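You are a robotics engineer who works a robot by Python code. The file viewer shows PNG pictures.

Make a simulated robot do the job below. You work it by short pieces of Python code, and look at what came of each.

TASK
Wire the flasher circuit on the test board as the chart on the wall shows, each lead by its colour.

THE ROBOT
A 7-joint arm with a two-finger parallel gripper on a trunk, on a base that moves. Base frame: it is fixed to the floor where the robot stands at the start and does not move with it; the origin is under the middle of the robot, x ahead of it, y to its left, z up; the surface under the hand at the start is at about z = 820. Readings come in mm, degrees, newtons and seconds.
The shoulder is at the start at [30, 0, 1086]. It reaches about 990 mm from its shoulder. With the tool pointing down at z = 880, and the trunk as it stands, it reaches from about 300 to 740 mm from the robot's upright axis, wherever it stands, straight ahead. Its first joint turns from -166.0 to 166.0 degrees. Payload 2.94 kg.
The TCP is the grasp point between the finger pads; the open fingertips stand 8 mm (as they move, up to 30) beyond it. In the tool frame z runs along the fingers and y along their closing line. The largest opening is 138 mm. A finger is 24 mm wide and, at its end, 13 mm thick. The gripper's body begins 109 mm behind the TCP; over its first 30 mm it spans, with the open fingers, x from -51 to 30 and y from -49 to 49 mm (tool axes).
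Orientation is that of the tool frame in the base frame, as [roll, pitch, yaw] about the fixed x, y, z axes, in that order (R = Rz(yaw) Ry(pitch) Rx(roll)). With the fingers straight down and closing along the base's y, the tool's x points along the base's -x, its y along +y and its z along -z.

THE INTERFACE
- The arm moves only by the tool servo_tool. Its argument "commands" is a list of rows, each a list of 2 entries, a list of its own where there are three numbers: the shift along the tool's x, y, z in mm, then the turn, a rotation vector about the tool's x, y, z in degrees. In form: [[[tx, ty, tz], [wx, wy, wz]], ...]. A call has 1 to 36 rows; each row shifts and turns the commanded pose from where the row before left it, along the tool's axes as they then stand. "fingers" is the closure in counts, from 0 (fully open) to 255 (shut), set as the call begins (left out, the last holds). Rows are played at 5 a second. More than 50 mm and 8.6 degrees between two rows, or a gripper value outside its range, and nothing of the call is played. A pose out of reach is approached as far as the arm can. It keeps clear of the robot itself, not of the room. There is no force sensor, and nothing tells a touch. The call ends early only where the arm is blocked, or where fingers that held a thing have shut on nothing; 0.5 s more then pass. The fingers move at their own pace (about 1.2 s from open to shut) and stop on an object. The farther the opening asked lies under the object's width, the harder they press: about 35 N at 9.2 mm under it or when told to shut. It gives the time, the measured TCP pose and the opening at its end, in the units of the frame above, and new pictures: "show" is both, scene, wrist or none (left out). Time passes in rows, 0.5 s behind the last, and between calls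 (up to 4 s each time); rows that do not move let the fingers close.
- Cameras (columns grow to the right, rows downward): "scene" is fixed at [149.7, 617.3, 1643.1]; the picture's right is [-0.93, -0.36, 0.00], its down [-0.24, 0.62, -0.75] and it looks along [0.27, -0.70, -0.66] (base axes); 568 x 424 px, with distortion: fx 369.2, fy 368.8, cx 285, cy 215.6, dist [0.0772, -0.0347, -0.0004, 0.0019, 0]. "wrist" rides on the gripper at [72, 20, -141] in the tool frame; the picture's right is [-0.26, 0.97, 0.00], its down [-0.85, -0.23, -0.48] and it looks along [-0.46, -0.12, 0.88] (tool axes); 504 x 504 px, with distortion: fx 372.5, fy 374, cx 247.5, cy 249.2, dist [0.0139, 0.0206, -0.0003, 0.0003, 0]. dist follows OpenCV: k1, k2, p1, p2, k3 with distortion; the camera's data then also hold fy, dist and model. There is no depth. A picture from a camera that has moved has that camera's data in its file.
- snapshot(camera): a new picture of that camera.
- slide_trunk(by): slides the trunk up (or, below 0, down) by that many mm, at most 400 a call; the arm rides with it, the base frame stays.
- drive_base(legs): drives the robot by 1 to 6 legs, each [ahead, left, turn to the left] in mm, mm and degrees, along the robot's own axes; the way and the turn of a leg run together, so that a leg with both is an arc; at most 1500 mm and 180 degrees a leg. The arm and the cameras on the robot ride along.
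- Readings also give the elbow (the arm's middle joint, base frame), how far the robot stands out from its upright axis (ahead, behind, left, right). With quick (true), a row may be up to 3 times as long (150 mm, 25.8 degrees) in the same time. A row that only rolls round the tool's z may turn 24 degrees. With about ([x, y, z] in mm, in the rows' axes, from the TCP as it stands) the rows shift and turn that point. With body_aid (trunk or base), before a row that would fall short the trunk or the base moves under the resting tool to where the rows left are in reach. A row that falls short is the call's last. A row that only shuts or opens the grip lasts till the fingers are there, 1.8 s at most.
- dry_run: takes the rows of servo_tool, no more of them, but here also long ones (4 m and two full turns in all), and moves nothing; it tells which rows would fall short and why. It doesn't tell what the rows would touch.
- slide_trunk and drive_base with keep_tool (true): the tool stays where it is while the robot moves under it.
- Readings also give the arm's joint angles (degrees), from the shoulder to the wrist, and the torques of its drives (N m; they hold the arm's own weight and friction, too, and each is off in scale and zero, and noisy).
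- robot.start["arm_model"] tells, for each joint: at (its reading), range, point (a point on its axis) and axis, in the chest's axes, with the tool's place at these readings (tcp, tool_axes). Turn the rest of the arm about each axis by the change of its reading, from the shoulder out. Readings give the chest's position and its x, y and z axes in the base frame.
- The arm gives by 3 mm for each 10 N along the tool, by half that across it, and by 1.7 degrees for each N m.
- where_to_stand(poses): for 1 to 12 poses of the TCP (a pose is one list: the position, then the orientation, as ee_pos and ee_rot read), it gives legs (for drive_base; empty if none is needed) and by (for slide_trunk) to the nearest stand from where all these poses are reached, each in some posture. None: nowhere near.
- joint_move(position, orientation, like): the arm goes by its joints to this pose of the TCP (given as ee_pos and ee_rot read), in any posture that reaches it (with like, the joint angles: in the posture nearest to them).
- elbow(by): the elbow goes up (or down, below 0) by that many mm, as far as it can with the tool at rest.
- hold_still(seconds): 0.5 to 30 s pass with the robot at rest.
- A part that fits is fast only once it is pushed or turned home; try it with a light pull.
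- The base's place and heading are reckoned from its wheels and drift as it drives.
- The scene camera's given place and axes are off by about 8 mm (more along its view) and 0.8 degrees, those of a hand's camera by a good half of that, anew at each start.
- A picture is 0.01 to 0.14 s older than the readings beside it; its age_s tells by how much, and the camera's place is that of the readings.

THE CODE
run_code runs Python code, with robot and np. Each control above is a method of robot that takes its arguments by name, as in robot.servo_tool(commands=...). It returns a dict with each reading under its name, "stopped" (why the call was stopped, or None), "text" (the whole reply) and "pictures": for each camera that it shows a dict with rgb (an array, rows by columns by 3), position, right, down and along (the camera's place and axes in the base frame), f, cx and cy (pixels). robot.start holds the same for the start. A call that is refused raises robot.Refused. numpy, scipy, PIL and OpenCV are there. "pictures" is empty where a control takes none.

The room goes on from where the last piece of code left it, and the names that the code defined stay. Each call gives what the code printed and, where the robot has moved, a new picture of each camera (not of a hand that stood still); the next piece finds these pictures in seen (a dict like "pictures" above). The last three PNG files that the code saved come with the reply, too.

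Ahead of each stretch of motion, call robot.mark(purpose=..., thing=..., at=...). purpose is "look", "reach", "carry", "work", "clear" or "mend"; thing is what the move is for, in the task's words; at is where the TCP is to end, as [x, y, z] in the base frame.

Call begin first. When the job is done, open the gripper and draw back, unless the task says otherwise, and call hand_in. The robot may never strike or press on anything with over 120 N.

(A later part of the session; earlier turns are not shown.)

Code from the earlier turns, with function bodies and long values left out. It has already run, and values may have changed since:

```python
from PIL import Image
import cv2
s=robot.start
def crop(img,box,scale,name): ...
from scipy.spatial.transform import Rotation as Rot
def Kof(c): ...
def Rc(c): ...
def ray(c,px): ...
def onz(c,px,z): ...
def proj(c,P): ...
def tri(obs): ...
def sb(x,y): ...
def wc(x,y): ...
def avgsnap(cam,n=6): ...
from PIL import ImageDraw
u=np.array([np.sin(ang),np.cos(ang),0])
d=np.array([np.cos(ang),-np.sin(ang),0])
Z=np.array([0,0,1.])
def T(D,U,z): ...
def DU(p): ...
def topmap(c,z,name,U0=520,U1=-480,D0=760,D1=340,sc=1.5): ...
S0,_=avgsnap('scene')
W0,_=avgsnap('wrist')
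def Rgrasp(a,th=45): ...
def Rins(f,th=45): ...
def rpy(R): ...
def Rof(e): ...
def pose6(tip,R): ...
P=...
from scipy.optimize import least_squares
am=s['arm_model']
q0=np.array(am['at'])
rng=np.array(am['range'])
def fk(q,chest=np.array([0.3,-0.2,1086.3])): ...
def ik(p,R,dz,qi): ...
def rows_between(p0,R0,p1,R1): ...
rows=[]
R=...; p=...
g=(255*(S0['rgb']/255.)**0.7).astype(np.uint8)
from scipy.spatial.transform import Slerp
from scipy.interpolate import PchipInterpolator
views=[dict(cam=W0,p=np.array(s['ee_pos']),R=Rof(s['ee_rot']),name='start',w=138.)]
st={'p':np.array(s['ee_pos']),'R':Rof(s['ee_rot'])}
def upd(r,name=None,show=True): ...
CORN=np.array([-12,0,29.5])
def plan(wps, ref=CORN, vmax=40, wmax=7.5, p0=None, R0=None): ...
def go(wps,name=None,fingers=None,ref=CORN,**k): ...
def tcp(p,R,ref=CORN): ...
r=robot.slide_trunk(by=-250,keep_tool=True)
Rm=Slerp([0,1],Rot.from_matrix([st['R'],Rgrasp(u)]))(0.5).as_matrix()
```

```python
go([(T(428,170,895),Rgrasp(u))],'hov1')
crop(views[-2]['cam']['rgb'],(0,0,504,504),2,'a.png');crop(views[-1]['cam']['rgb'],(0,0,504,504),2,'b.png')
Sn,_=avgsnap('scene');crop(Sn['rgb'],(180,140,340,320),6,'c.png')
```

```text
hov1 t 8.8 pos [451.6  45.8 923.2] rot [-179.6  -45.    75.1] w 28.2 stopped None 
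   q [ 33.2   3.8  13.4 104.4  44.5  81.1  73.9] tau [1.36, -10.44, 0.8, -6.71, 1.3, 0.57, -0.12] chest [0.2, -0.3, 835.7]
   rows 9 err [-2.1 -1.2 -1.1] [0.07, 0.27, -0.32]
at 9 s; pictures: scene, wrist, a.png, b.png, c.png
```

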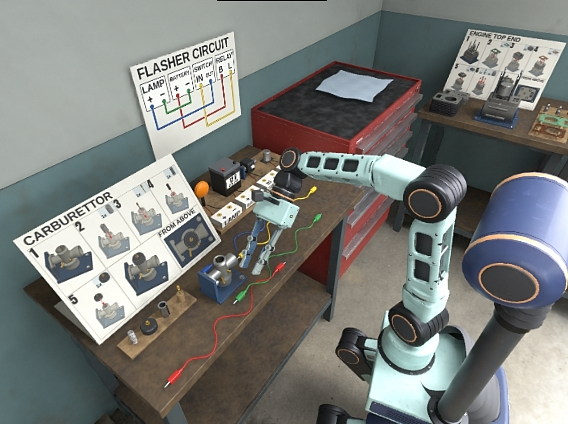

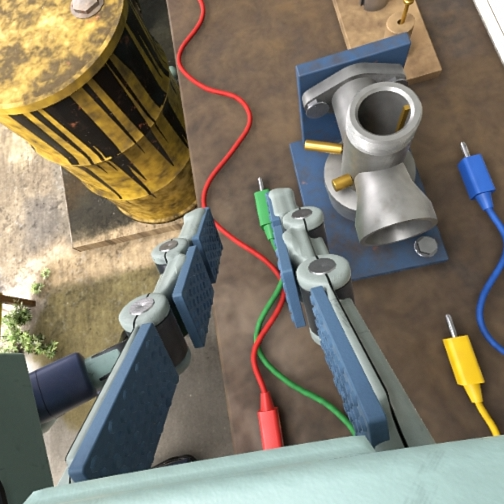

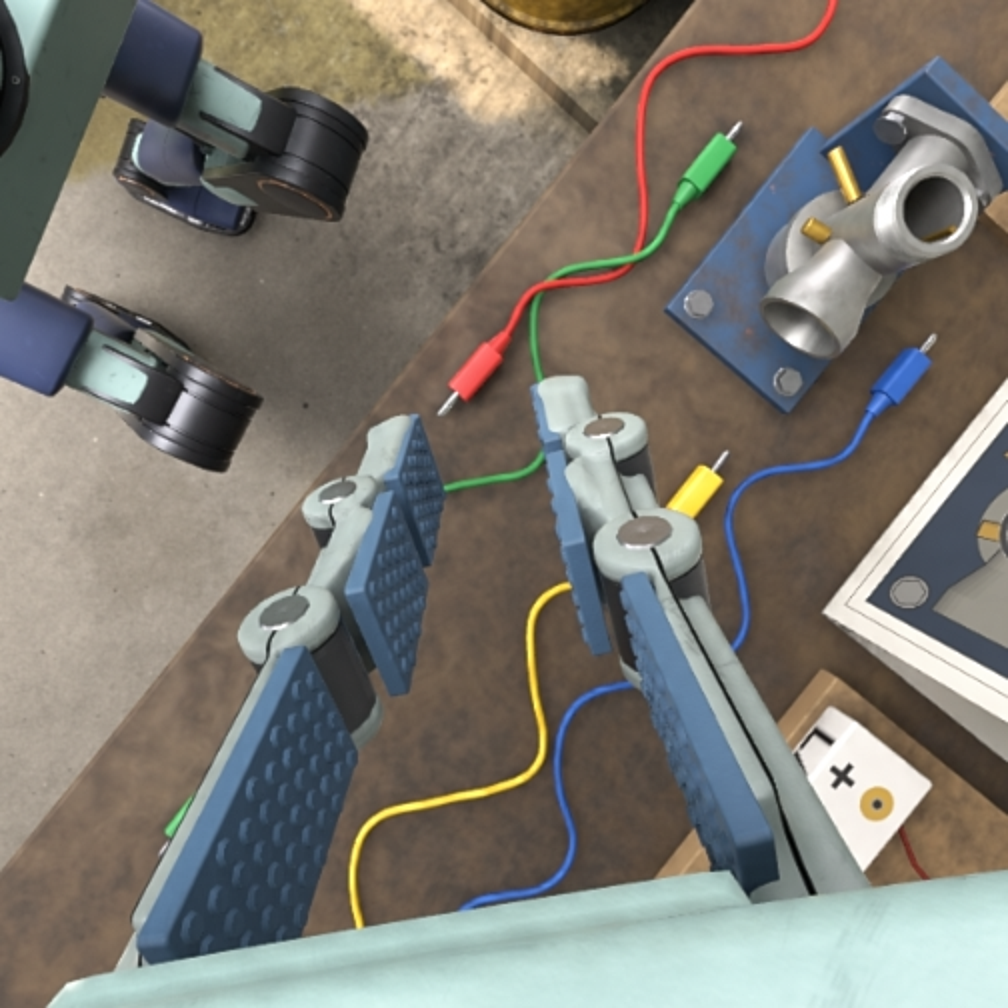

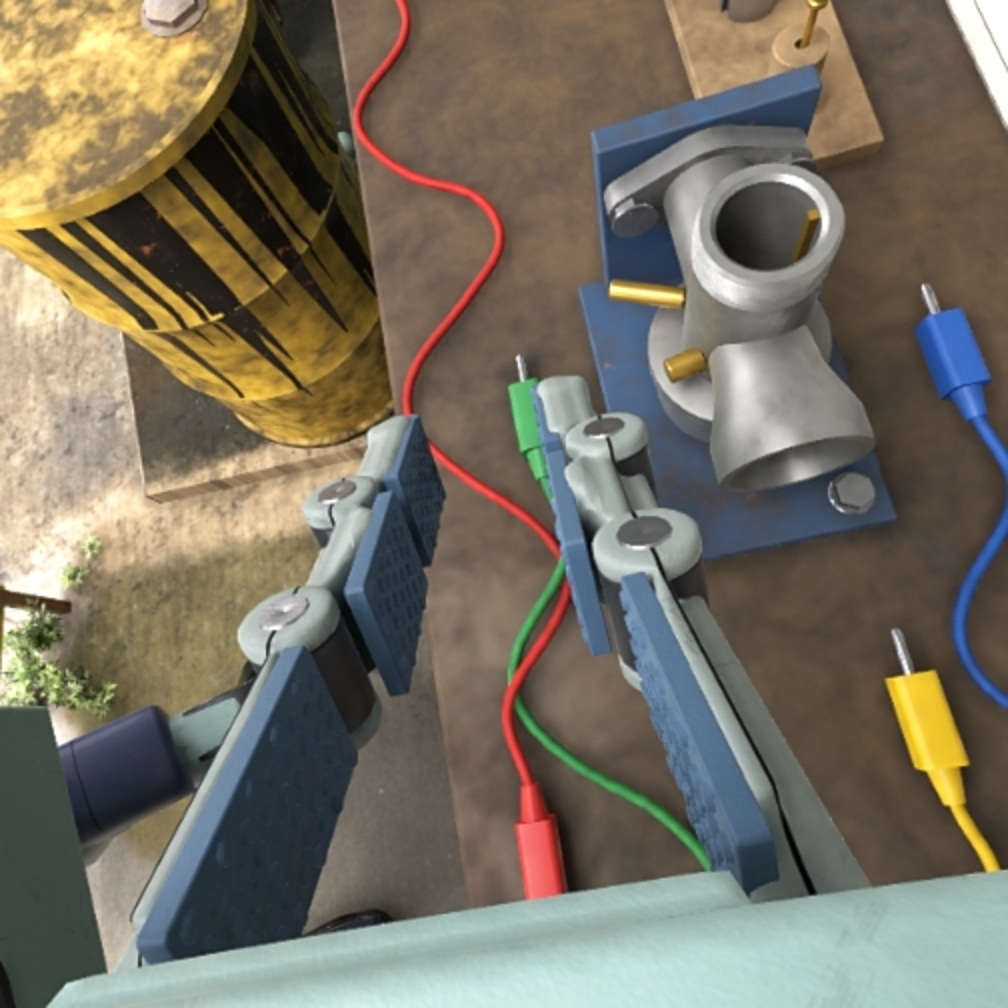

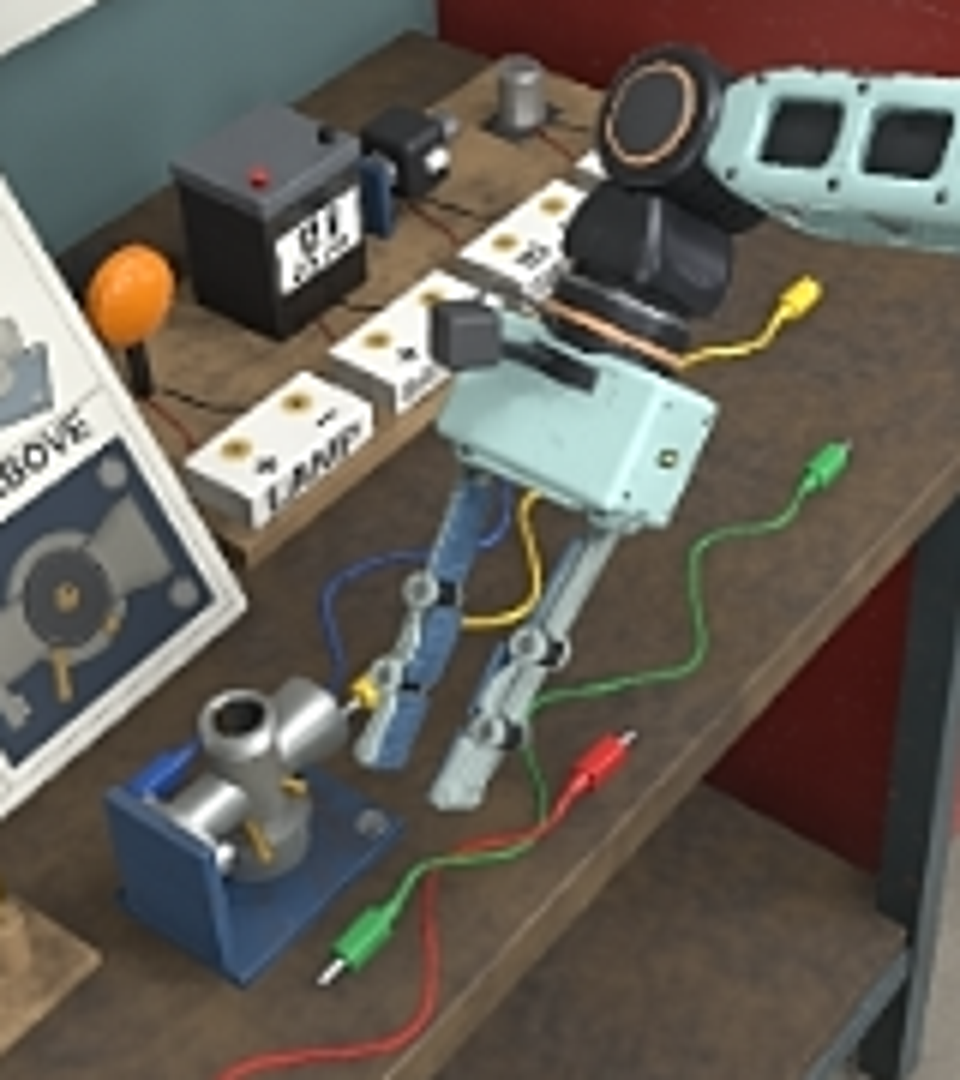

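```python
Rhe0=Rc(dict(right=views[0]['R'].T@W0['right'],down=views[0]['R'].T@W0['down'],along=views[0]['R'].T@W0['along']))
the0=np.mean([v['R'].T@(v['cam']['position']-v['p']) for v in views],0)
print(the0,[v['R'].T@(v['cam']['position']-v['p']) for v in views]);print(np.round(Rhe0,4).tolist())
for v in views: print(np.round(Rot.from_matrix(v['R'].T@Rc(v['cam'])@Rhe0.T).as_rotvec(degrees=True),3).tolist())
def gridcrop(img,box,scale,name=None,step=10,marks=None):
    im=Image.fromarray(img).crop(box); im=im.resize((im.width*scale,im.height*scale),Image.BICUBIC);dr=ImageDraw.Draw(im,'RGBA')
    for x in range((box[0]//step+1)*step,box[2],step): X=(x-box[0]+.5)*scale;dr.line([X,0,X,im.height],fill=(255,255,255,45));dr.text((X+2,2),str(x),fill=(0,255,255,255))
    for y in range((box[1]//step+1)*step,box[3],step): Y=(y-box[1]+.5)*scale;dr.line([0,Y,im.width,Y],fill=(255,255,255,45));dr.text((2,Y),str(y),fill=(0,255,255,255))
    if marks is not None:
        for m in marks:
            X=(m[0]-box[0]+.5)*scale;Y=(m[1]-box[1]+.5)*scale;dr.ellipse([X-2.5,Y-2.5,X+2.5,Y+2.5],fill=(255,0,255,255))
    if name: im.save(name)
    return im
def toolcam(he=np.zeros(6)):
    R=Rot.from_rotvec(he[3:],degrees=True).as_matrix()@Rhe0;c=dict(W0);c.update(position=the0+he[:3],right=R[:,0],down=R[:,1],along=R[:,2]);return c
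def padc(w,z): return np.array([[sx*12,sy*w/2,z] for sy in(-1,1) for sx in (1,-1)])
gridcrop(views[-1]['cam']['rgb'],(170,175,310,300),8,'a.png',marks=proj(toolcam(),padc(28.2,29.5)))
a=gridcrop(W0['rgb'],(40,240,125,350),7,marks=proj(toolcam(),padc(138,8)));b=gridcrop(W0['rgb'],(385,160,470,270),7,marks=proj(toolcam(),padc(138,8)))
def hcat(ims,name):
    o=Image.new('RGB',(sum(i.width for i in ims),max(i.height for i in ims)));x=0
    for i in ims:o.paste(i,(x,0));x+=i.width
    o.save(name)
hcat([a,b],'b.png')
```

```text
[  72.1   19.9 -141.3] [array([  71.1,   19.7, -141.5]), array([  71.1,   19.7, -141.5]), array([  72.6,   19.5, -141.1]), array([  73.7,   20.9, -141. ])]
[[-0.2593, -0.849, -0.4603], [0.9658, -0.2277, -0.1239], [0.0004, -0.4767, 0.8791]]
[-0.0, 0.0, -0.0]
[-0.004, 0.011, 0.009]
[0.152, 0.091, 0.127]
[0.16, 0.109, 0.206]
at 9 s; pictures: a.png, b.png
```

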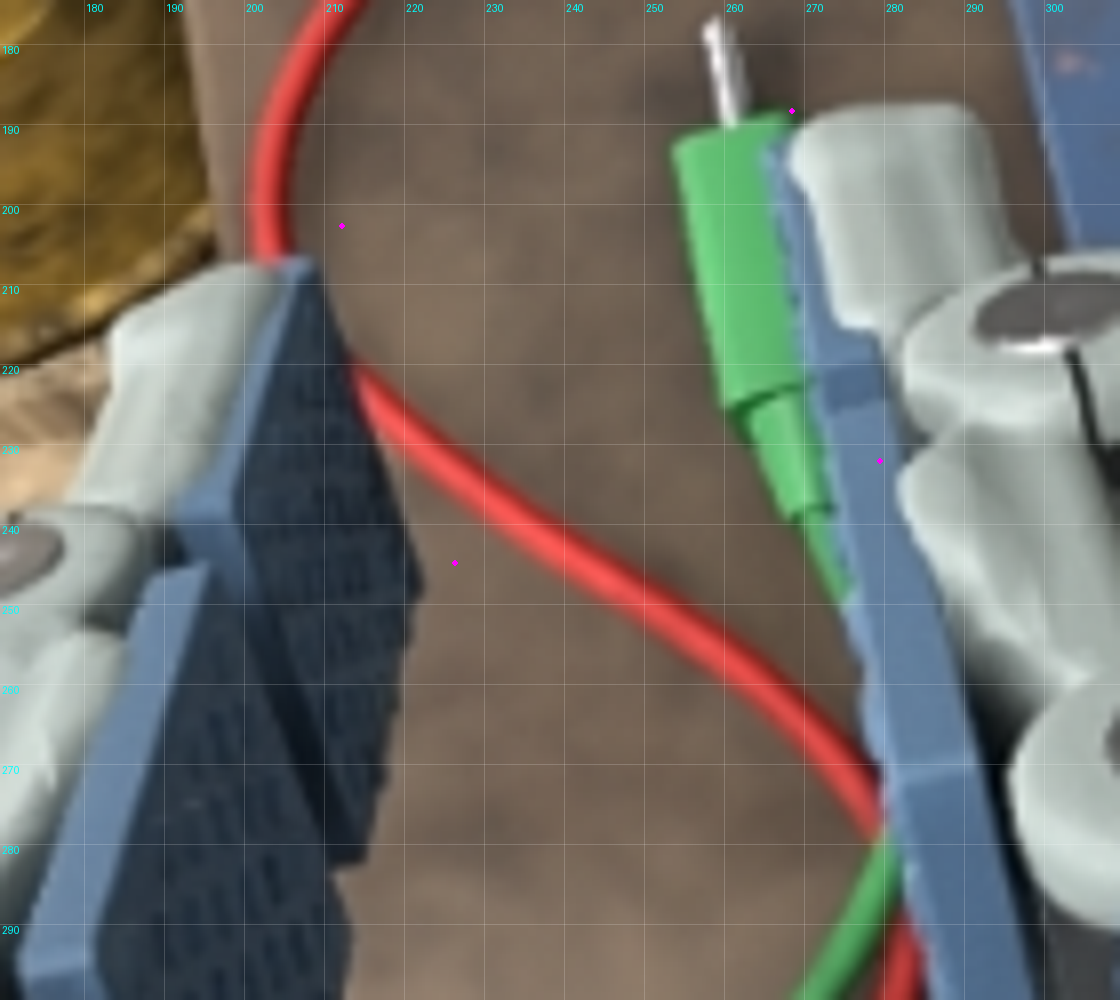

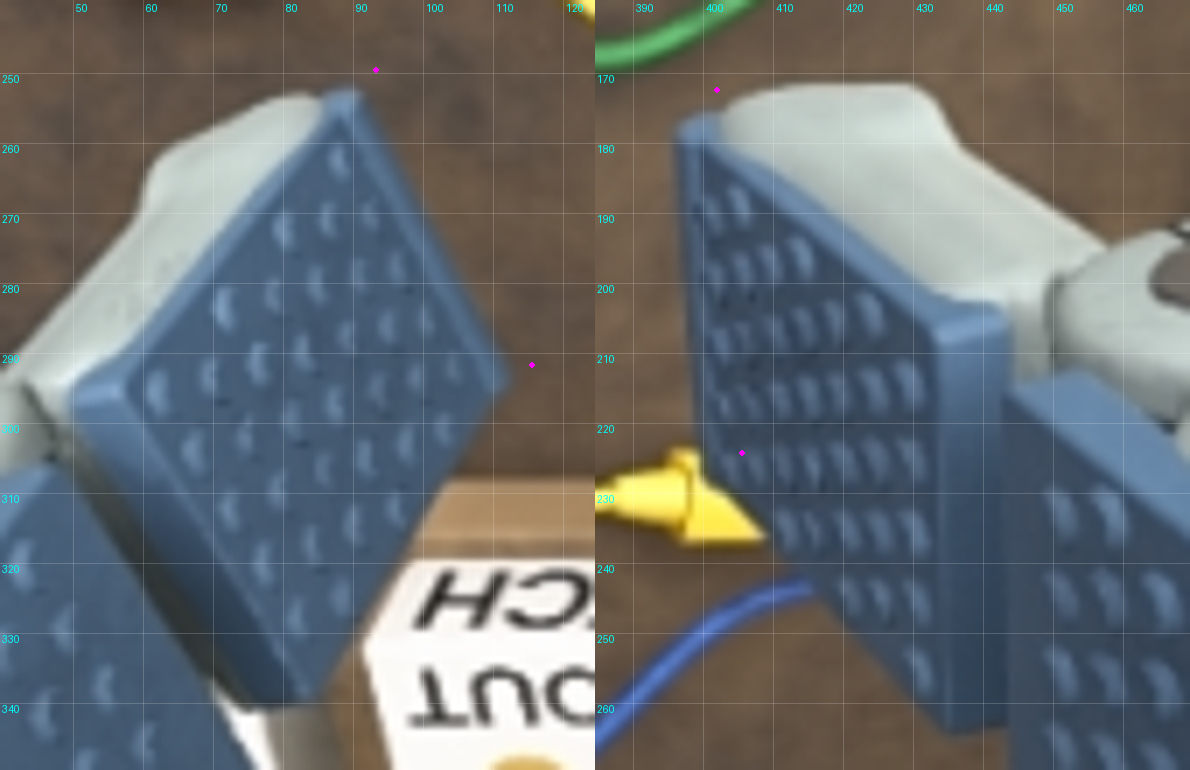

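```python
views=[v for v in views if v['name']!='low']
# nominal mount
c15,s15=np.cos(np.radians(15)),np.sin(np.radians(15));pt=np.radians(28.45)
Rhe0=np.array([[-s15,c15,0],[-c15*np.cos(pt),-s15*np.cos(pt),-np.sin(pt)],[-c15*np.sin(pt),-s15*np.sin(pt),np.cos(pt)]]).T;the0=np.array([72.3,19.7,-141.2])
def tpose(c):
    R=Rc(c)@Rhe0.T;return np.array(c['position'])-R@the0,R
cal={'he':np.zeros(6),'z':820.}
def mkcam(c,p,R,he):
    Rh=R@Rot.from_rotvec(he[3:],degrees=True).as_matrix()@Rhe0;c=dict(c);c.update(position=p+R@(the0+he[:3]),right=Rh[:,0],down=Rh[:,1],along=Rh[:,2]);return c
def C(v):
    if isinstance(v,(int,np.integer)): v=views[v]
    elif isinstance(v,str): v=[x for x in views if x['name']==v][-1]
    return mkcam(v['cam'],*tpose(v['cam']),cal['he'])
def fproj(c,P):
    q=(np.atleast_2d(P)-c['position'])@np.array([c['right'],c['down'],c['along']]).T
    x=q[:,0]/q[:,2];y=q[:,1]/q[:,2];r2=x*x+y*y;k=c['dist'];g=1+k[0]*r2+k[1]*r2*r2
    return np.c_[c['f']*(x*g+2*k[2]*x*y+k[3]*(r2+2*x*x))+c['cx'],c['fy']*(y*g+k[2]*(r2+2*y*y)+2*k[3]*x*y)+c['cy']]
RS=1.5;RU0,RU1,RD0,RD1=520,-400,636,390
def rect(c,z):
    Us=np.arange(RU0,RU1,-1/RS);Ds=np.arange(RD0,RD1,-1/RS);UU,DD=np.meshgrid(Us,Ds);P=DD.reshape(-1,1)*d+UU.reshape(-1,1)*u+z*Z
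    m=fproj(c,P);m[((P-c['position'])@c['along'])<30]=-99;m=np.clip(m,-999,2000).reshape(*UU.shape,2).astype(np.float32)
    im=c['rgb'].astype(np.float32);b=cv2.GaussianBlur(im,(0,0),1.0)
    ok=(b[...,0]>b[...,2]+1)&(b[...,0]<150)&(b[...,0]>50)&(b[...,0]<1.4*b[...,1])&(b[...,0]>1.04*b[...,1])&(b[...,1]<1.45*b[...,2])
    ok=cv2.erode(ok.astype(np.uint8),np.ones((5,5),np.uint8),borderValue=0)
    g=cv2.remap(im[...,0]+im[...,1]*.5,m[...,0],m[...,1],cv2.INTER_CUBIC);k=cv2.remap(ok,m[...,0],m[...,1],cv2.INTER_NEAREST).astype(np.float32)
    bl=lambda s_:cv2.GaussianBlur(g*k,(0,0),s_)/(cv2.GaussianBlur(k,(0,0),s_)+1e-6)
    return ((bl(1.0)-bl(5))*k).astype(np.float32),k
def match(i,j,sr=14,h=20,thr=0.75):
    ci,cj=C(i),C(j);a,ka=rect(ci,cal['z']);b,kb=rect(cj,cal['z']);out=[]
    for y in range(h+sr,a.shape[0]-h-sr,20):
        for x in range(h+sr,a.shape[1]-h-sr,20):
            if ka[y-h:y+h+1,x-h:x+h+1].mean()<.9 or kb[y-h:y+h+1,x-h:x+h+1].mean()<.8: continue
            m=cv2.matchTemplate(b[y-h-sr:y+h+sr+1,x-h-sr:x+h+sr+1],a[y-h:y+h+1,x-h:x+h+1],cv2.TM_CCOEFF_NORMED)
            yy,xx=np.unravel_index(m.argmax(),m.shape)
            if m.max()<thr or min(yy,xx)==0 or max(yy,xx)==2*sr: continue
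            sp=lambda l,c_,r_:(l-r_)/(2*(l-2*c_+r_))
            dx=xx-sr+sp(*m[yy,xx-1:xx+2]);dy=yy-sr+sp(*m[yy-1:yy+2,xx])
            out.append((fproj(ci,T(RD0-y/RS,RU0-x/RS,cal['z']))[0],fproj(cj,T(RD0-(y+dy)/RS,RU0-(x+dx)/RS,cal['z']))[0]))
    return np.array(out)
def und(px): 
    p=cv2.undistortPoints(np.array(px,float).reshape(-1,1,2),Kof(W0),np.array(W0['dist']))[:,0];return np.c_[p,np.ones(len(p))]
fobs=[(28.2,np.array([(208.3,206.3),(222.8,248.5),(264.5,192.3),(np.nan,np.nan)])),(138,np.array([(90.8,251.8),(112.8,294.5),(395.8,177.0),(np.nan,np.nan)]))]
def BA(M,src='cam',sp=0.3,sr=0.05,usef=1.0,verbose=True):
    ids=sorted({i for k in M for i in k});base={i:(tpose(views[i]['cam']) if src=='cam' else (views[i]['p'],views[i]['R'])) for i in ids}
    U_={k:und(m[:,0]) for k,m in M.items()}
    def f(x,parts=False):
        he=x[:6];z=x[6];cs={}
        for n,i in enumerate(ids):
            e=x[10+6*n:16+6*n];cs[i]=mkcam(W0,base[i][0]+e[:3],Rot.from_rotvec(e[3:],degrees=True).as_matrix()@base[i][1],he)
        res=[]
        for (i,j),m in M.items():
            c=cs[i];dd=U_[(i,j)]@np.array([c['right'],c['down'],c['along']]);P=c['position']+dd*((z-c['position'][2])/dd[:,2:3])
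            res.append((fproj(cs[j],P)-m[:,1]).ravel()/0.5)
        tc=toolcam(he);fr=[]
        for (w,o),zz in zip(fobs,x[7:9]):
            Pp=padc(w,zz);Pp[:,0]*=x[9]/12;e=(fproj(tc,Pp)-o).ravel();fr.append(e[~np.isnan(e)]*usef/0.6)
        pr=[he[:3]/4,he[3:]/0.5,[(x[7]-29.5)/1,(x[8]-8)/0.5,(x[9]-12)/.3],(x[10:].reshape(-1,6)/np.r_[[sp]*3,[sr]*3]).ravel()]
        if parts: return res,fr
        return np.concatenate(res+fr+pr)
    x0=np.r_[cal['he'],cal['z'],29.5,8,12,np.zeros(6*len(ids))];r=least_squares(f,x0,loss='soft_l1',f_scale=2.)
    sd=np.sqrt(np.diag(np.linalg.inv(r.jac.T@r.jac)))
    if verbose:
        print(src,'cost',round(r.cost,1),'x',np.round(r.x[:10],2).tolist(),'sd',np.round(sd[:10],2).tolist());res,fr=f(r.x,True)
        print(' rms',round(float(np.sqrt(np.mean(np.concatenate(res)**2))*.5),2),'fing',np.concatenate(fr)*.6)
        e=r.x[10:].reshape(-1,6);print(' view err rms',np.round(np.sqrt((e**2).mean(0)),2).tolist())
    return r.x
for it in range(2):
    M={(i,j):match(i,j) for i in range(3) for j in range(i+1,3)};M={k:m for k,m in M.items() if len(m)>2};print({k:len(m) for k,m in M.items()})
    BA(M,'ee',.7,.12);BA(M,'cam',.7,.12);x=BA(M,'cam',.2,.03);cal.update(he=x[:6],z=x[6])
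```

```text
{(0, 1): 65, (1, 2): 17}
ee cost 6.3 x [1.77, 2.75, -0.63, 0.16, -0.1, -0.16, 817.57, 29.07, 8.11, 12.18] sd [0.45, 0.4, 0.58, 0.11, 0.13, 0.12, 1.7, 0.6, 0.45, 0.14]
 rms 0.11 fing [ 0.4 -0.1  0.1  0.  -0.  -0.1 -0.4  0.2  0.1 -0.3 -0.1  0.2]
 view err rms [0.34, 0.47, 0.09, 0.02, 0.01, 0.02]
cam cost 9.1 x [1.89, 2.16, -1.09, -0.01, -0.09, -0.27, 818.35, 28.95, 7.94, 12.2] sd [0.45, 0.41, 0.59, 0.11, 0.13, 0.12, 1.78, 0.61, 0.45, 0.14]
 rms 0.11 fing [ 0.4 -0.1  0.   0.  -0.1 -0.  -0.4  0.1  0.1 -0.3 -0.4  0.4]
 view err rms [0.78, 0.47, 0.29, 0.03, 0.04, 0.06]
cam cost 25.5 x [2.3, 2.18, -2.01, -0.01, -0.13, -0.38, 820.04, 28.6, 7.41, 12.27] sd [0.35, 0.29, 0.59, 0.07, 0.08, 0.1, 1.06, 0.64, 0.51, 0.14]
 rms 0.15 fing [ 0.3 -0.2 -0.1 -0.  -0.4 -0.  -0.3 -0.2  0.1 -0.5 -1.1  0.8]
 view err rms [0.6, 0.14, 0.22, 0.01, 0.03, 0.03]
{(0, 1): 67, (1, 2): 19}
ee cost 7.2 x [1.8, 2.7, -0.6, 0.15, -0.11, -0.16, 817.31, 29.09, 8.13, 12.18] sd [0.44, 0.39, 0.58, 0.11, 0.13, 0.12, 1.69, 0.6, 0.45, 0.14]
 rms 0.12 fing [ 0.4 -0.1  0.1  0.  -0.  -0.1 -0.4  0.2  0.1 -0.3 -0.1  0.2]
 view err rms [0.34, 0.46, 0.16, 0.02, 0.01, 0.02]
cam cost 9.9 x [1.92, 2.11, -1.07, -0.02, -0.1, -0.27, 818.12, 28.96, 7.96, 12.2] sd [0.44, 0.4, 0.58, 0.11, 0.13, 0.12, 1.76, 0.61, 0.45, 0.14]
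 rms 0.12 fing [ 0.4 -0.1  0.   0.  -0.1 -0.  -0.4  0.1  0.1 -0.3 -0.4  0.4]
 view err rms [0.78, 0.43, 0.25, 0.03, 0.05, 0.07]
cam cost 27.0 x [2.24, 2.15, -1.96, -0.02, -0.12, -0.38, 819.63, 28.64, 7.46, 12.26] sd [0.34, 0.29, 0.58, 0.06, 0.08, 0.1, 1.04, 0.63, 0.5, 0.14]
 rms 0.15 fing [ 0.3 -0.2 -0.1 -0.  -0.3 -0.  -0.3 -0.2  0.1 -0.5 -1.   0.8]
 view err rms [0.65, 0.14, 0.19, 0.01, 0.03, 0.04]
at 9 s; pictures: none, as the robot has not moved
```

```python
def vpose(v):
    if 'fit' in v: return v['fit']
    return avgpose(v)
def avgpose(v):
    p,R=tpose(v['cam']);return (p+v['p'])/2,Rot.from_matrix([R,v['R']]).mean().as_matrix()
def V(v):
    if isinstance(v,(int,np.integer)): return views[v]
    if isinstance(v,str): return [x for x in views if x['name']==v][-1]
    return v
def C(v): v=V(v);return mkcam(v['cam'],*vpose(v),cal['he'])
for v in views: print(v['name'],tpose(v['cam'])[0]-v['p'],np.round(Rot.from_matrix(tpose(v['cam'])[1]@v['R'].T).as_rotvec(degrees=True),2).tolist())
PT={}  # name -> {view index: pixel}
def BA2(sp=0.4,sr=0.06,verbose=True):
    PTs={k:o for k,o in PT.items() if len(o)>1}
    ids=sorted({i for k in M for i in k}|{i for o in PTs.values() for i in o});base={i:avgpose(views[i]) for i in ids}
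    U_={k:und(m[:,0]) for k,m in M.items()};n0=10+6*len(ids)
    def poses(x): return {i:(base[i][0]+x[10+6*n:13+6*n],Rot.from_rotvec(x[13+6*n:16+6*n],degrees=True).as_matrix()@base[i][1]) for n,i in enumerate(ids)}
    def f(x,parts=False):
        he=x[:6];z=x[6];cs={i:mkcam(W0,*pp,he) for i,pp in poses(x).items()};res=[]
        for (i,j),m in M.items():
            c=cs[i];dd=U_[(i,j)]@np.array([c['right'],c['down'],c['along']]);P=c['position']+dd*((z-c['position'][2])/dd[:,2:3])
            res.append((fproj(cs[j],P)-m[:,1]).ravel()/0.3)
        pe=[np.concatenate([(fproj(cs[i],x[n0+3*n:n0+3*n+3])[0]-px)/0.4 for i,px in o.items()]) for n,o in enumerate(PTs.values())]
        tc=toolcam(he);fr=[]
        for (w,o),zz in zip(fobs,x[7:9]):
            Pp=padc(w,zz);Pp[:,0]*=x[9]/12;e=(fproj(tc,Pp)-o).ravel();fr.append(e[~np.isnan(e)]/0.5)
        pr=[he[:3]/4,he[3:]/0.5,[(x[7]-29.5)/1,(x[8]-8)/0.5,(x[9]-12)/.3],(x[10:n0].reshape(-1,6)/np.r_[[sp]*3,[sr]*3]).ravel()]
        if parts: return res,fr,pe
        return np.concatenate(res+fr+pr+pe)
    x0=np.r_[cal['he'],cal['z'],29.5,8,12,np.zeros(6*len(ids)),np.array([tri([(C(i),px) for i,px in o.items()])[0] for o in PTs.values()]).ravel()]
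    r=least_squares(f,x0,loss='soft_l1',f_scale=2.,x_scale='jac',max_nfev=30);x=r.x;sd=np.sqrt(np.diag(np.linalg.inv(r.jac.T@r.jac)))
    cal.update(he=x[:6],z=x[6],pts={k:x[n0+3*n:n0+3*n+3] for n,k in enumerate(PTs)})
    for i,pp in poses(x).items(): views[i]['fit']=pp
    print('cost',round(r.cost,1),'x',np.round(x[:10],2).tolist(),'sd',np.round(sd[:10],2).tolist());res,fr,pe=f(x,True)
    print(' rms',round(float(np.sqrt(np.mean(np.concatenate(res)**2))*.3),2),'fing',np.concatenate(fr)*.5,'view err rms',np.round(np.sqrt((x[10:n0].reshape(-1,6)**2).mean(0)),2).tolist())
    if verbose:
        for n,k in enumerate(PTs): print('  ',k,DU(cal['pts'][k]),'sd',sd[n0+3*n:n0+3*n+3],'maxres',round(np.abs(pe[n]).max()*.4,1))
PT['g2tip']={1:wc(739,124),2:wc(519,359)};PT['y2tip']={1:wc(726,454),2:wc(897,635)};PT['b2tip']={1:wc(933,338),2:wc(926,289)};PT['r1tip']={0:(384.4,116),1:wc(441,413)}
PT['L+']={0:wc(685,706),1:wc(877,804)}
BA2()
for k,(a,b) in {'screw':((835,153),(612,291)),'screw2':((810,227),(672,368)),'inletfront':((763,305),(718,480)),'basecorner':((787,408),(895,518)),'basecorner2':((812,128),(580,287)),'relief':((675,208),(542,478)),'yrelief':((668,520),(954,804)),'brelief':((869,414),(974,417))}.items():
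    P_,e=tri([(C(1),wc(*a)),(C(2),wc(*b))]);print(k,DU(P_),e)
```

```text
start [ 1.2 -0.1  0.3] [-0.03, -0.02, -0.03]
mid1 [-1.  -0.1 -0.1] [-0.07, 0.23, -0.06]
hov1 [0.7 1.2 1. ] [0.17, 0.26, -0.03]
cost 18.9 x [1.99, 2.41, -0.97, 0.08, -0.12, -0.27, 817.9, 28.94, 7.94, 12.23] sd [0.3, 0.25, 0.51, 0.07, 0.08, 0.09, 1.12, 0.55, 0.43, 0.12]
 rms 0.12 fing [ 0.4 -0.1  0.1  0.1 -0.1 -0.  -0.4 -0.   0.1 -0.3 -0.3  0.5] view err rms [0.34, 0.37, 0.08, 0.01, 0.03, 0.04]
   g2tip [434.3 238.8 823.3] sd [0.6 2.  3.7] maxres 0.2
   y2tip [529.3 114.7 825.2] sd [0.9 0.5 2.4] maxres 0.1
   b2tip [576.2 225.2 822.2] sd [3.  1.9 5.1] maxres 0.2
   r1tip [407.2  43.2 823.4] sd [0.5 0.5 2. ] maxres 0.2
   L+ [680.5  25.9 856.5] sd [1.8 0.6 2.1] maxres 0.0
screw [468.5 222.6 880.4] [0.2, 0.2]
screw2 [479.4 195.1 878.7] [0.5, 0.5]
inletfront [485.2 162.5 870.4] [1.5, 1.5]
basecorner [536.7 148.3 833.6] [0.7, 0.7]
basecorner2 [462.8 260.8 823.4] [0.3, 0.3]
relief [434.1 189.9 824.1] [1.1, 1.1]
yrelief [522.2  69.5 842.3] [0.9, 0.9]
brelief [577.4 178.4 817.1] [0.1, 0.1]
at 9 s; pictures: none, as the robot has not moved
```

```python
def H(p,R): h=np.eye(4);h[:3,:3]=R;h[:3,3]=p;return h
inv=np.linalg.inv
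cmd=H(*avgpose(views[0]))
cmd=cmd@inv(H([387.0,-193.3,1060.7],Rof([180,0,179.9])))@H(tcp(T(432,30,990),Rm),Rm);print(avgpose(views[1])[0]-cmd[:3,3],views[1]['fit'][0]-cmd[:3,3])
cmd=cmd@inv(H(views[1]['p'],views[1]['R']))@H(tcp(T(428,170,895),Rgrasp(u)),Rgrasp(u));print(avgpose(views[2])[0]-cmd[:3,3],views[2]['fit'][0]-cmd[:3,3])
st['cmd']=cmd
def play(rows,name,fingers=None):
    kw={} if fingers is None else {'fingers':int(fingers)}
    r=robot.servo_tool(commands=rows,**kw)
    for t,w in rows: st['cmd']=st['cmd']@H(t,Rot.from_rotvec(w,degrees=True).as_matrix())
    upd(r,name);v=views[-1];v['cmd']=st['cmd'].copy();st['p'],st['R']=avgpose(v)
    print('   #',len(views)-1,'rows',len(rows),'meas-cmd DU',DU(st['p']-st['cmd'][:3,3]),np.round(Rot.from_matrix(st['R']@st['cmd'][:3,:3].T).as_rotvec(degrees=True),2).tolist(),'cam-ee',tpose(v['cam'])[0]-v['p'],'corner',DU(st['p']+st['R']@CORN))
    return r
def go(wps,name,fingers=None,ref=None,**k):
    ref=CORN if ref is None else ref
    return play(plan(wps,ref,p0=st['cmd'][:3,3],R0=st['cmd'][:3,:3],**k),name,fingers)
go([(T(433,194,845),Rgrasp(u))],'pre1',vmax=30)
gridcrop(views[-1]['cam']['rgb'],(0,0,504,504),2,'a.png',step=50)
gridcrop(views[-1]['cam']['rgb'],(180,150,310,290),7,'b.png')
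```

```text
[-0.3  1.4 -0.3] [-0.   0.9 -0.3]
[-1.4  0.8 -1. ] [-1.2  0.8 -0.9]
pre1 t 9.8 pos [463.8  70.3 874.5] rot [179.9 -45.   76. ] w 28.2 stopped None 
   q [ 30.6   6.5  14.9 109.7  46.   72.3  70.4] tau [0.82, -12.08, 0.86, -5.74, 1.27, 0.59, -0.11] chest [0.2, -0.3, 835.7]
   # 3 rows 3 meas-cmd DU [-0.8  1.7 -0.4] [-0.01, -0.04, 0.12] cam-ee [ 0.6  1.2 -1.1] corner [432.2 195.7 844.6]
at 10 s; pictures: scene, wrist, a.png, b.png
```

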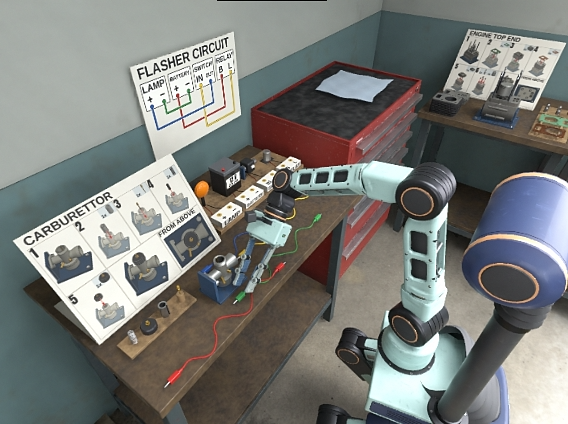

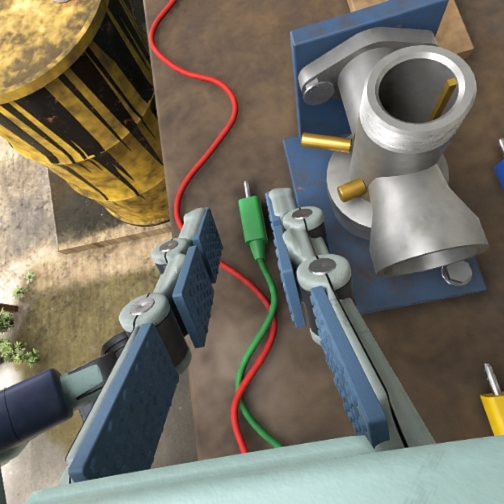

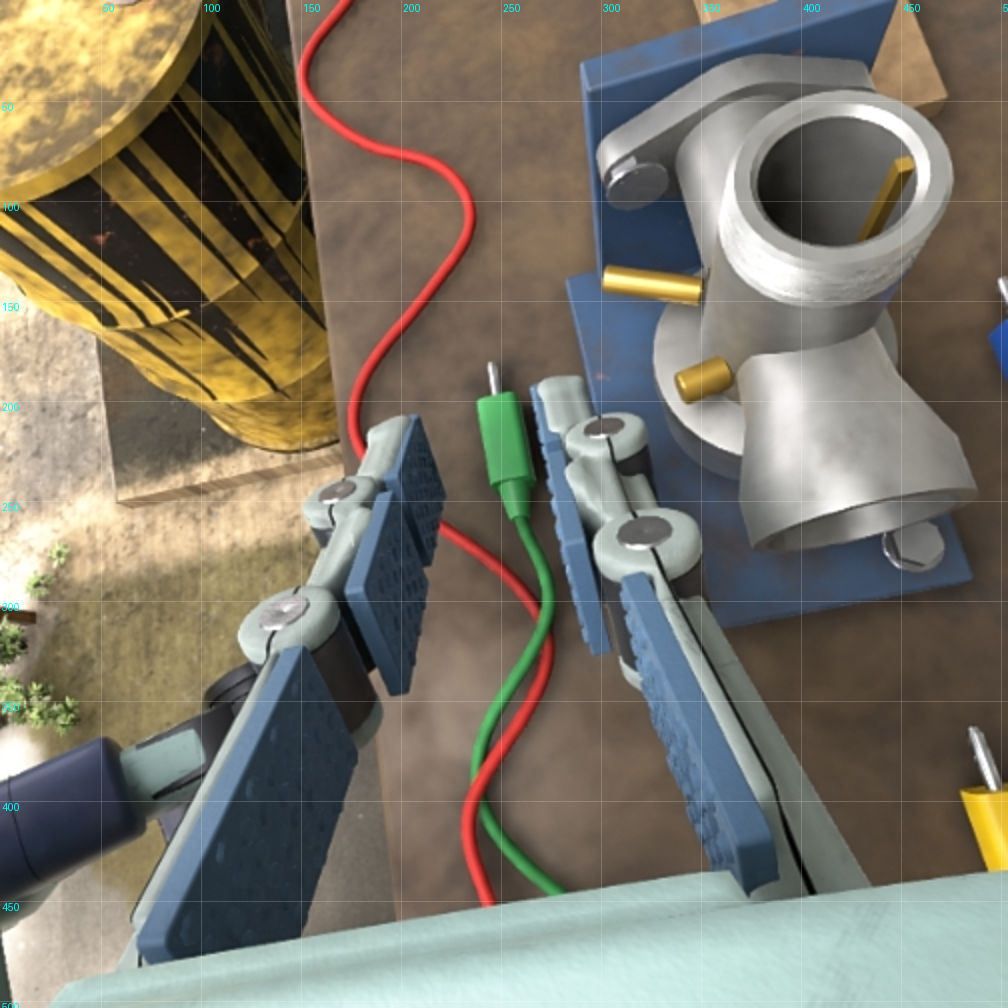

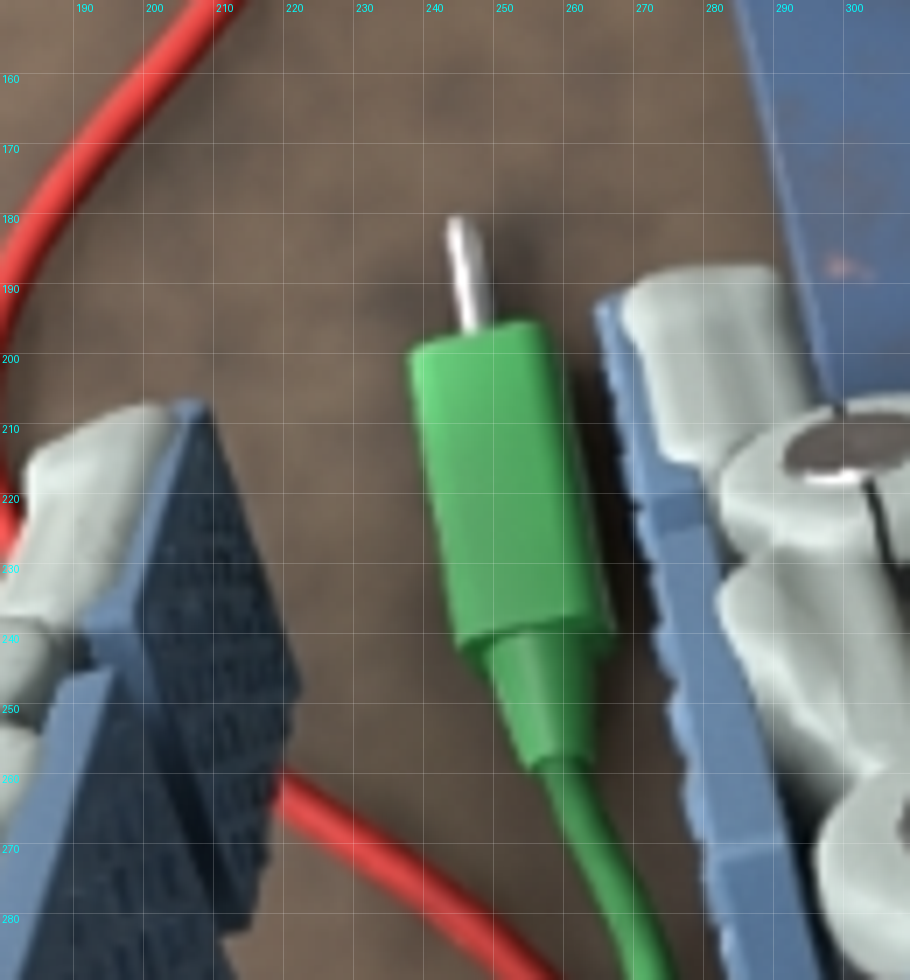

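```python
def addmatches(j,others=None,mx=25):
    for i in (range(j) if others is None else others):
        m=match(i,j,sr=8)
        if len(m)>2: M[(i,j)]=m[np.linspace(0,len(m)-1,min(mx,len(m))).astype(int)]
    print({k:len(m) for k,m in M.items() if j in k})
addmatches(3);PT['g2tip'][3]=(244.6,181.5);PT['y2tip'][3]=wc(975,733);BA2()
def colscore(img,col):
    f=img.astype(np.float32);R_,G_,B_=f[...,0],f[...,1],f[...,2]
    return {'g':G_-np.maximum(R_,B_),'r':R_-np.maximum(G_,B_)-22,'y':np.minimum(R_,G_)-B_-15,'b':B_-np.maximum(R_,G_)-12}[col]
PL=dict(W=12.,L=26.,r=1.5,c0=4.5,c1=3.,cl=12.,pin=14.)
def plugpts(pl=None):
    pl=pl or PL;h=pl['W']/2-pl['r'];t=np.linspace(0,np.pi/2,5)
    sec=np.concatenate([np.c_[sx*(h+pl['r']*np.cos(t)),sy*(h+pl['r']*np.sin(t))] for sx in(1,-1) for sy in(1,-1)])
    t=np.linspace(0,2*np.pi,24,endpoint=False);ci=np.c_[np.cos(t),np.sin(t)]
    ring=lambda x,s_:np.c_[np.full(len(s_),x),s_]
    return np.r_[ring(0,sec),ring(-pl['L'],sec)],np.r_[ring(-pl['L'],ci*pl['c0']),ring(-pl['L']-pl['cl'],ci*pl['c1'])],np.r_[ring(0,ci*1.7),ring(pl['pin']-2,ci*1.7),ring(pl['pin'],ci*.7)]
from scipy.spatial import ConvexHull
from scipy.ndimage import map_coordinates
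def sdf(P2,E):
    eq=ConvexHull(P2).equations;return (E@eq[:,:2].T+eq[:,2]).max(1)
def outline(c,o,Rp,pl=None):
    out=[]
    for Q in plugpts(pl):
        P2=fproj(c,o+Q@Rp.T);out.append(P2[ConvexHull(P2).vertices])
    return out
def edges(c,col,o,Rp,rad=4):
    sc_=colscore(c['rgb'],col);hs=outline(c,o,Rp);E=[]
    for k in (0,1):
        h=hs[k];h2=np.r_[h,h[:1]];L=np.r_[0,np.cumsum(np.linalg.norm(np.diff(h2,axis=0),axis=1))]
        for t in np.arange(0,L[-1],1.):
            i=np.searchsorted(L,t,'right')-1;e=(h2[i+1]-h2[i])/(L[i+1]-L[i]);p=h2[i]+e*(t-L[i]);n=np.array([e[1],-e[0]])
            if sdf(hs[1-k],p[None])[0]<1.5: continue
            ts=np.arange(-rad,rad+.01,.25);q=p+ts[:,None]*n;v=map_coordinates(sc_,[q[:,1],q[:,0]],order=1)
            if v[:4].mean()<18 or v[-3:].mean()>0.3*v[:4].mean(): continue
            th=(v[:6].mean()+max(v[-3:].mean(),-12))/2;j=np.where((v[:-1]>=th)&(v[1:]<th))[0]
            if len(j): j=j[-1];E.append(p+n*(ts[j]+.25*(v[j]-th)/(v[j]-v[j+1])))
    return np.array(E)
def Rflat(yaw): a=d*np.cos(np.radians(yaw))+u*np.sin(np.radians(yaw));return np.array([a,np.cross(Z,a),Z]).T
def showfit(c,o,Rp,name=None,E=None,scale=7,half=60,extra=None):
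    hs=outline(c,o,Rp);m=hs[0].mean(0).astype(int);box=(int(m[0]-half),int(m[1]-half),int(m[0]+half),int(m[1]+half))
    im=gridcrop(c['rgb'],box,scale,marks=extra);dr=ImageDraw.Draw(im)
    for h in hs: q=(np.r_[h,h[:1]]-box[:2]+.5)*scale;dr.line([tuple(x) for x in q],fill=(255,0,255))
    if E is not None:
        for e in (E-box[:2]+.5)*scale: dr.point(tuple(e),fill=(255,255,255))
    if name: im.save(name)
    return im
def fitflat(v,col,D,U,yaw,name='a.png',shape=False):
    c=C(v);x=np.array([D,U,yaw]+([PL[k] for k in('W','L','c0','c1','cl')] if shape else []),float)
    def un(x):
        pl=dict(PL)
        if shape: pl.update(zip(('W','L','c0','c1','cl'),x[3:]))
        return T(x[0],x[1],cal['z']+pl['W']/2),Rflat(x[2]),pl
    for rad in (7,5,3.5,3.5):
        E=edges(c,col,*un(x)[:2],rad)
        def f(x):
            hs=outline(c,*un(x));return np.minimum(sdf(hs[0],E),sdf(hs[1],E))
        r=least_squares(f,x,loss='soft_l1',f_scale=.4,diff_step=None);x=r.x
        if shape: PL.update(un(x)[2])
    print('plug front D,U,yaw',np.round(x,2).tolist(),'n',len(E),'med res',round(float(np.median(np.abs(r.fun))),2));showfit(c,*un(x)[:2],name,E);return x
x=fitflat(3,'g',434.3,226,90,shape=True);print(DU(onz(C(3),(244.5,180.3),cal['z']+6.5)))
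fitflat(2,'y',529.3,101,90,'b.png');fitflat(2,'b',576,212,90,'c.png')
```

```text
{(1, 3): 15, (2, 3): 25}
cost 47.4 x [1.81, 2.47, -1.29, 0.08, -0.06, -0.24, 818.27, 28.76, 7.74, 12.21] sd [0.28, 0.23, 0.51, 0.06, 0.07, 0.09, 0.9, 0.56, 0.44, 0.12]
 rms 0.16 fing [ 0.4 -0.1  0.   0.  -0.1 -0.  -0.4 -0.   0.1 -0.4 -0.4  0.4] view err rms [0.26, 0.44, 0.27, 0.06, 0.03, 0.05]
   g2tip [434.1 239.9 822.5] sd [0.4 1.6 2.9] maxres 0.8
   y2tip [529.9 115.1 823. ] sd [0.6 0.4 1.5] maxres 0.4
   b2tip [576.1 225.3 822.5] sd [3.  1.9 5. ] maxres 0.2
   r1tip [407.1  43.3 823.8] sd [0.4 0.5 1.8] maxres 0.2
   L+ [680.4  26.  856.8] sd [1.7 0.6 2. ] maxres 0.0
plug front D,U,yaw [433.87, 226.76, 89.87, 11.54, 26.27, 4.55, 2.92, 10.0] n 149 med res 0.15
[434.3 240.1 824.8]
plug front D,U,yaw [529.15, 102.97, 89.47] n 170 med res 0.1
plug front D,U,yaw [574.85, 212.71, 89.3] n 139 med res 0.1
at 10 s; pictures: a.png, b.png, c.png
```

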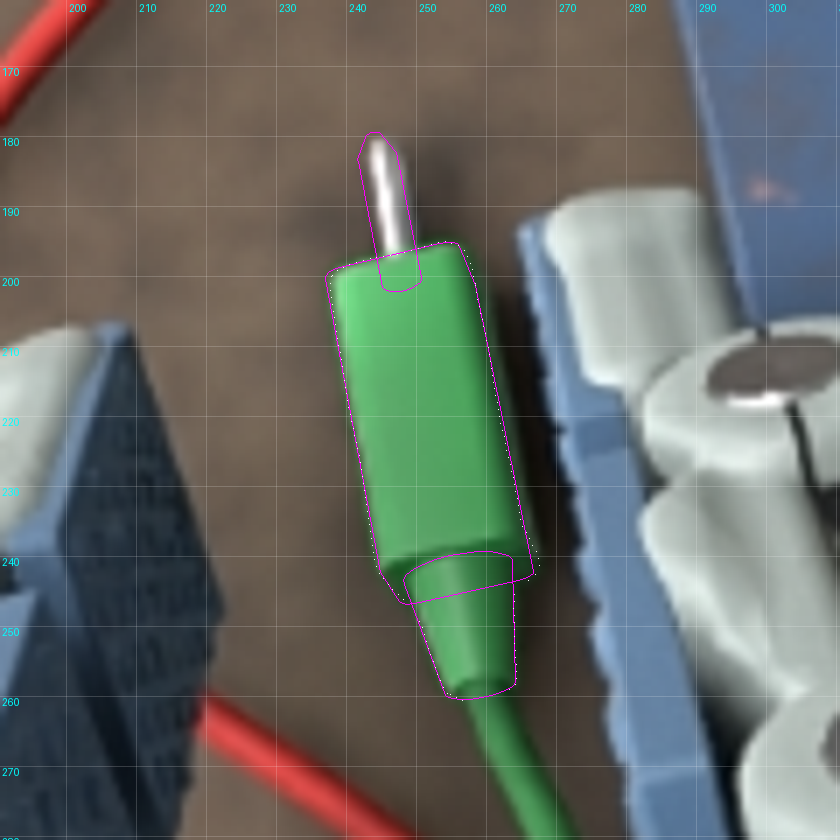

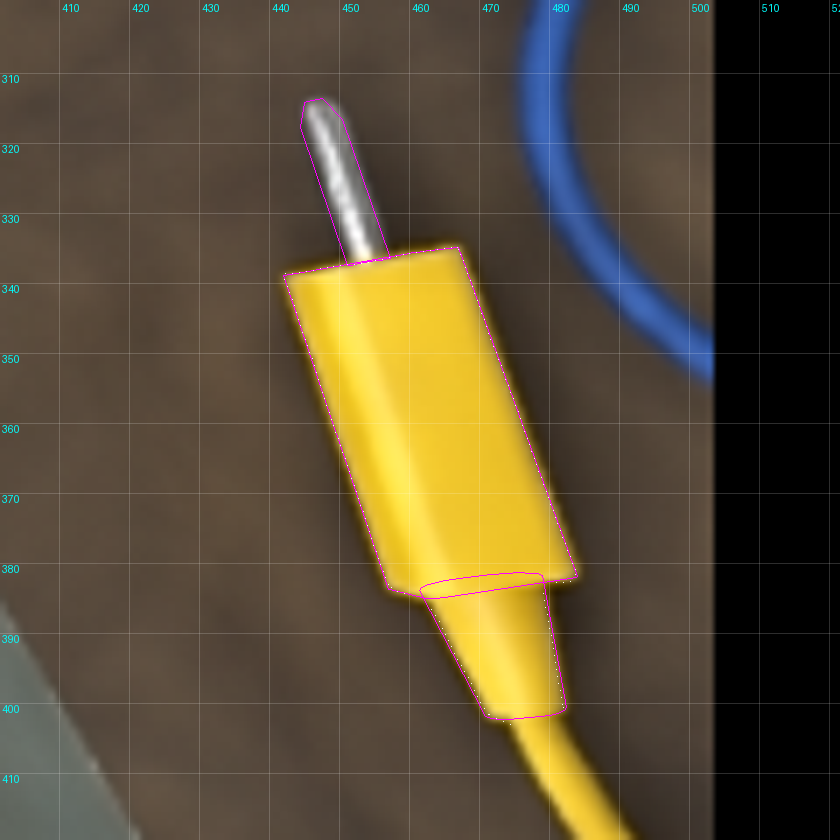

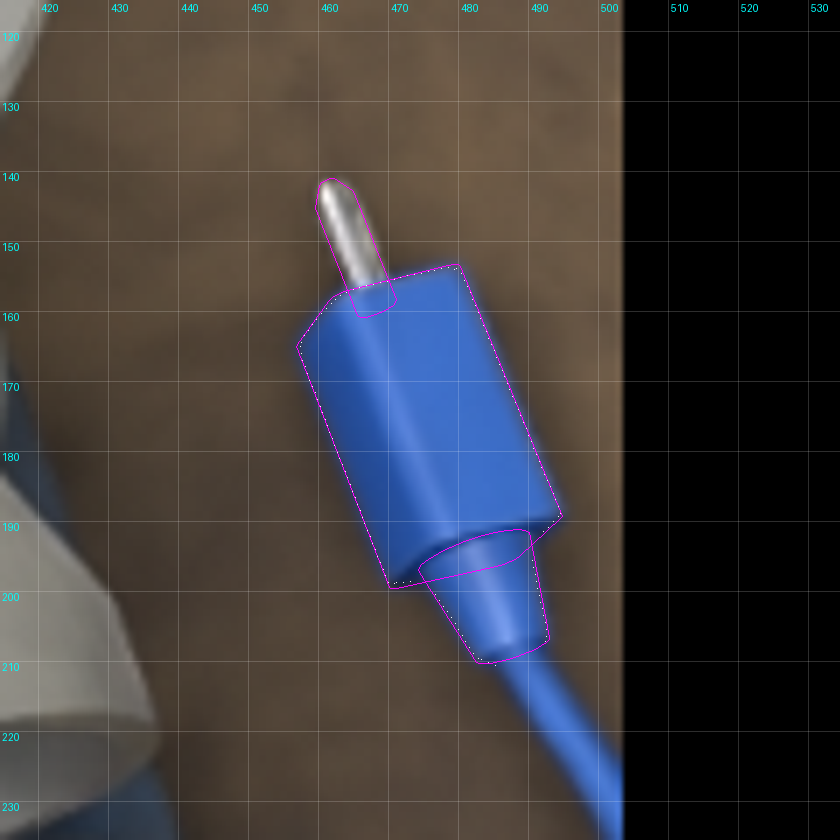

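```python
PL.update(W=11.8,L=26.1,r=2.0,c0=4.5,c1=2.95,cl=10.)
st['cmd'][:3,3]+=T(-0.6,0.8,-0.4)
go([(T(433.9,207.3,820),Rgrasp(u))],'at1',vmax=12)
addmatches(4);BA2(verbose=False)
x=fitflat(4,'g',434,226.7,90)
```

```text
at1 t 10.9 pos [468.1  81.6 849.2] rot [179.7 -44.8  76. ] w 28.2 stopped None 
   q [ 29.4   8.2  15.6 112.1  47.   68.2  68.6] tau [1.02, -12.14, 0.89, -5.94, 1.15, 0.73, -0.07] chest [0.2, -0.3, 835.7]
   # 4 rows 4 meas-cmd DU [-0.8  0.1 -0.4] [-0.16, -0.07, 0.02] cam-ee [-0.5  0.8 -0.5] corner [433.1 207.3 819.6]
{(1, 4): 13, (2, 4): 24, (3, 4): 25}
cost 84.7 x [1.62, 2.63, -1.52, 0.11, 0.01, -0.21, 818.13, 28.68, 7.62, 12.2] sd [0.27, 0.23, 0.51, 0.06, 0.06, 0.08, 0.77, 0.57, 0.45, 0.12]
 rms 0.2 fing [ 0.4 -0.1  0.   0.  -0.2 -0.  -0.4  0.   0.1 -0.4 -0.5  0.3] view err rms [0.27, 0.42, 0.26, 0.07, 0.03, 0.05]
plug front D,U,yaw [433.67, 226.82, 90.01] n 171 med res 0.27
at 11 s; pictures: scene, wrist, a.png
```

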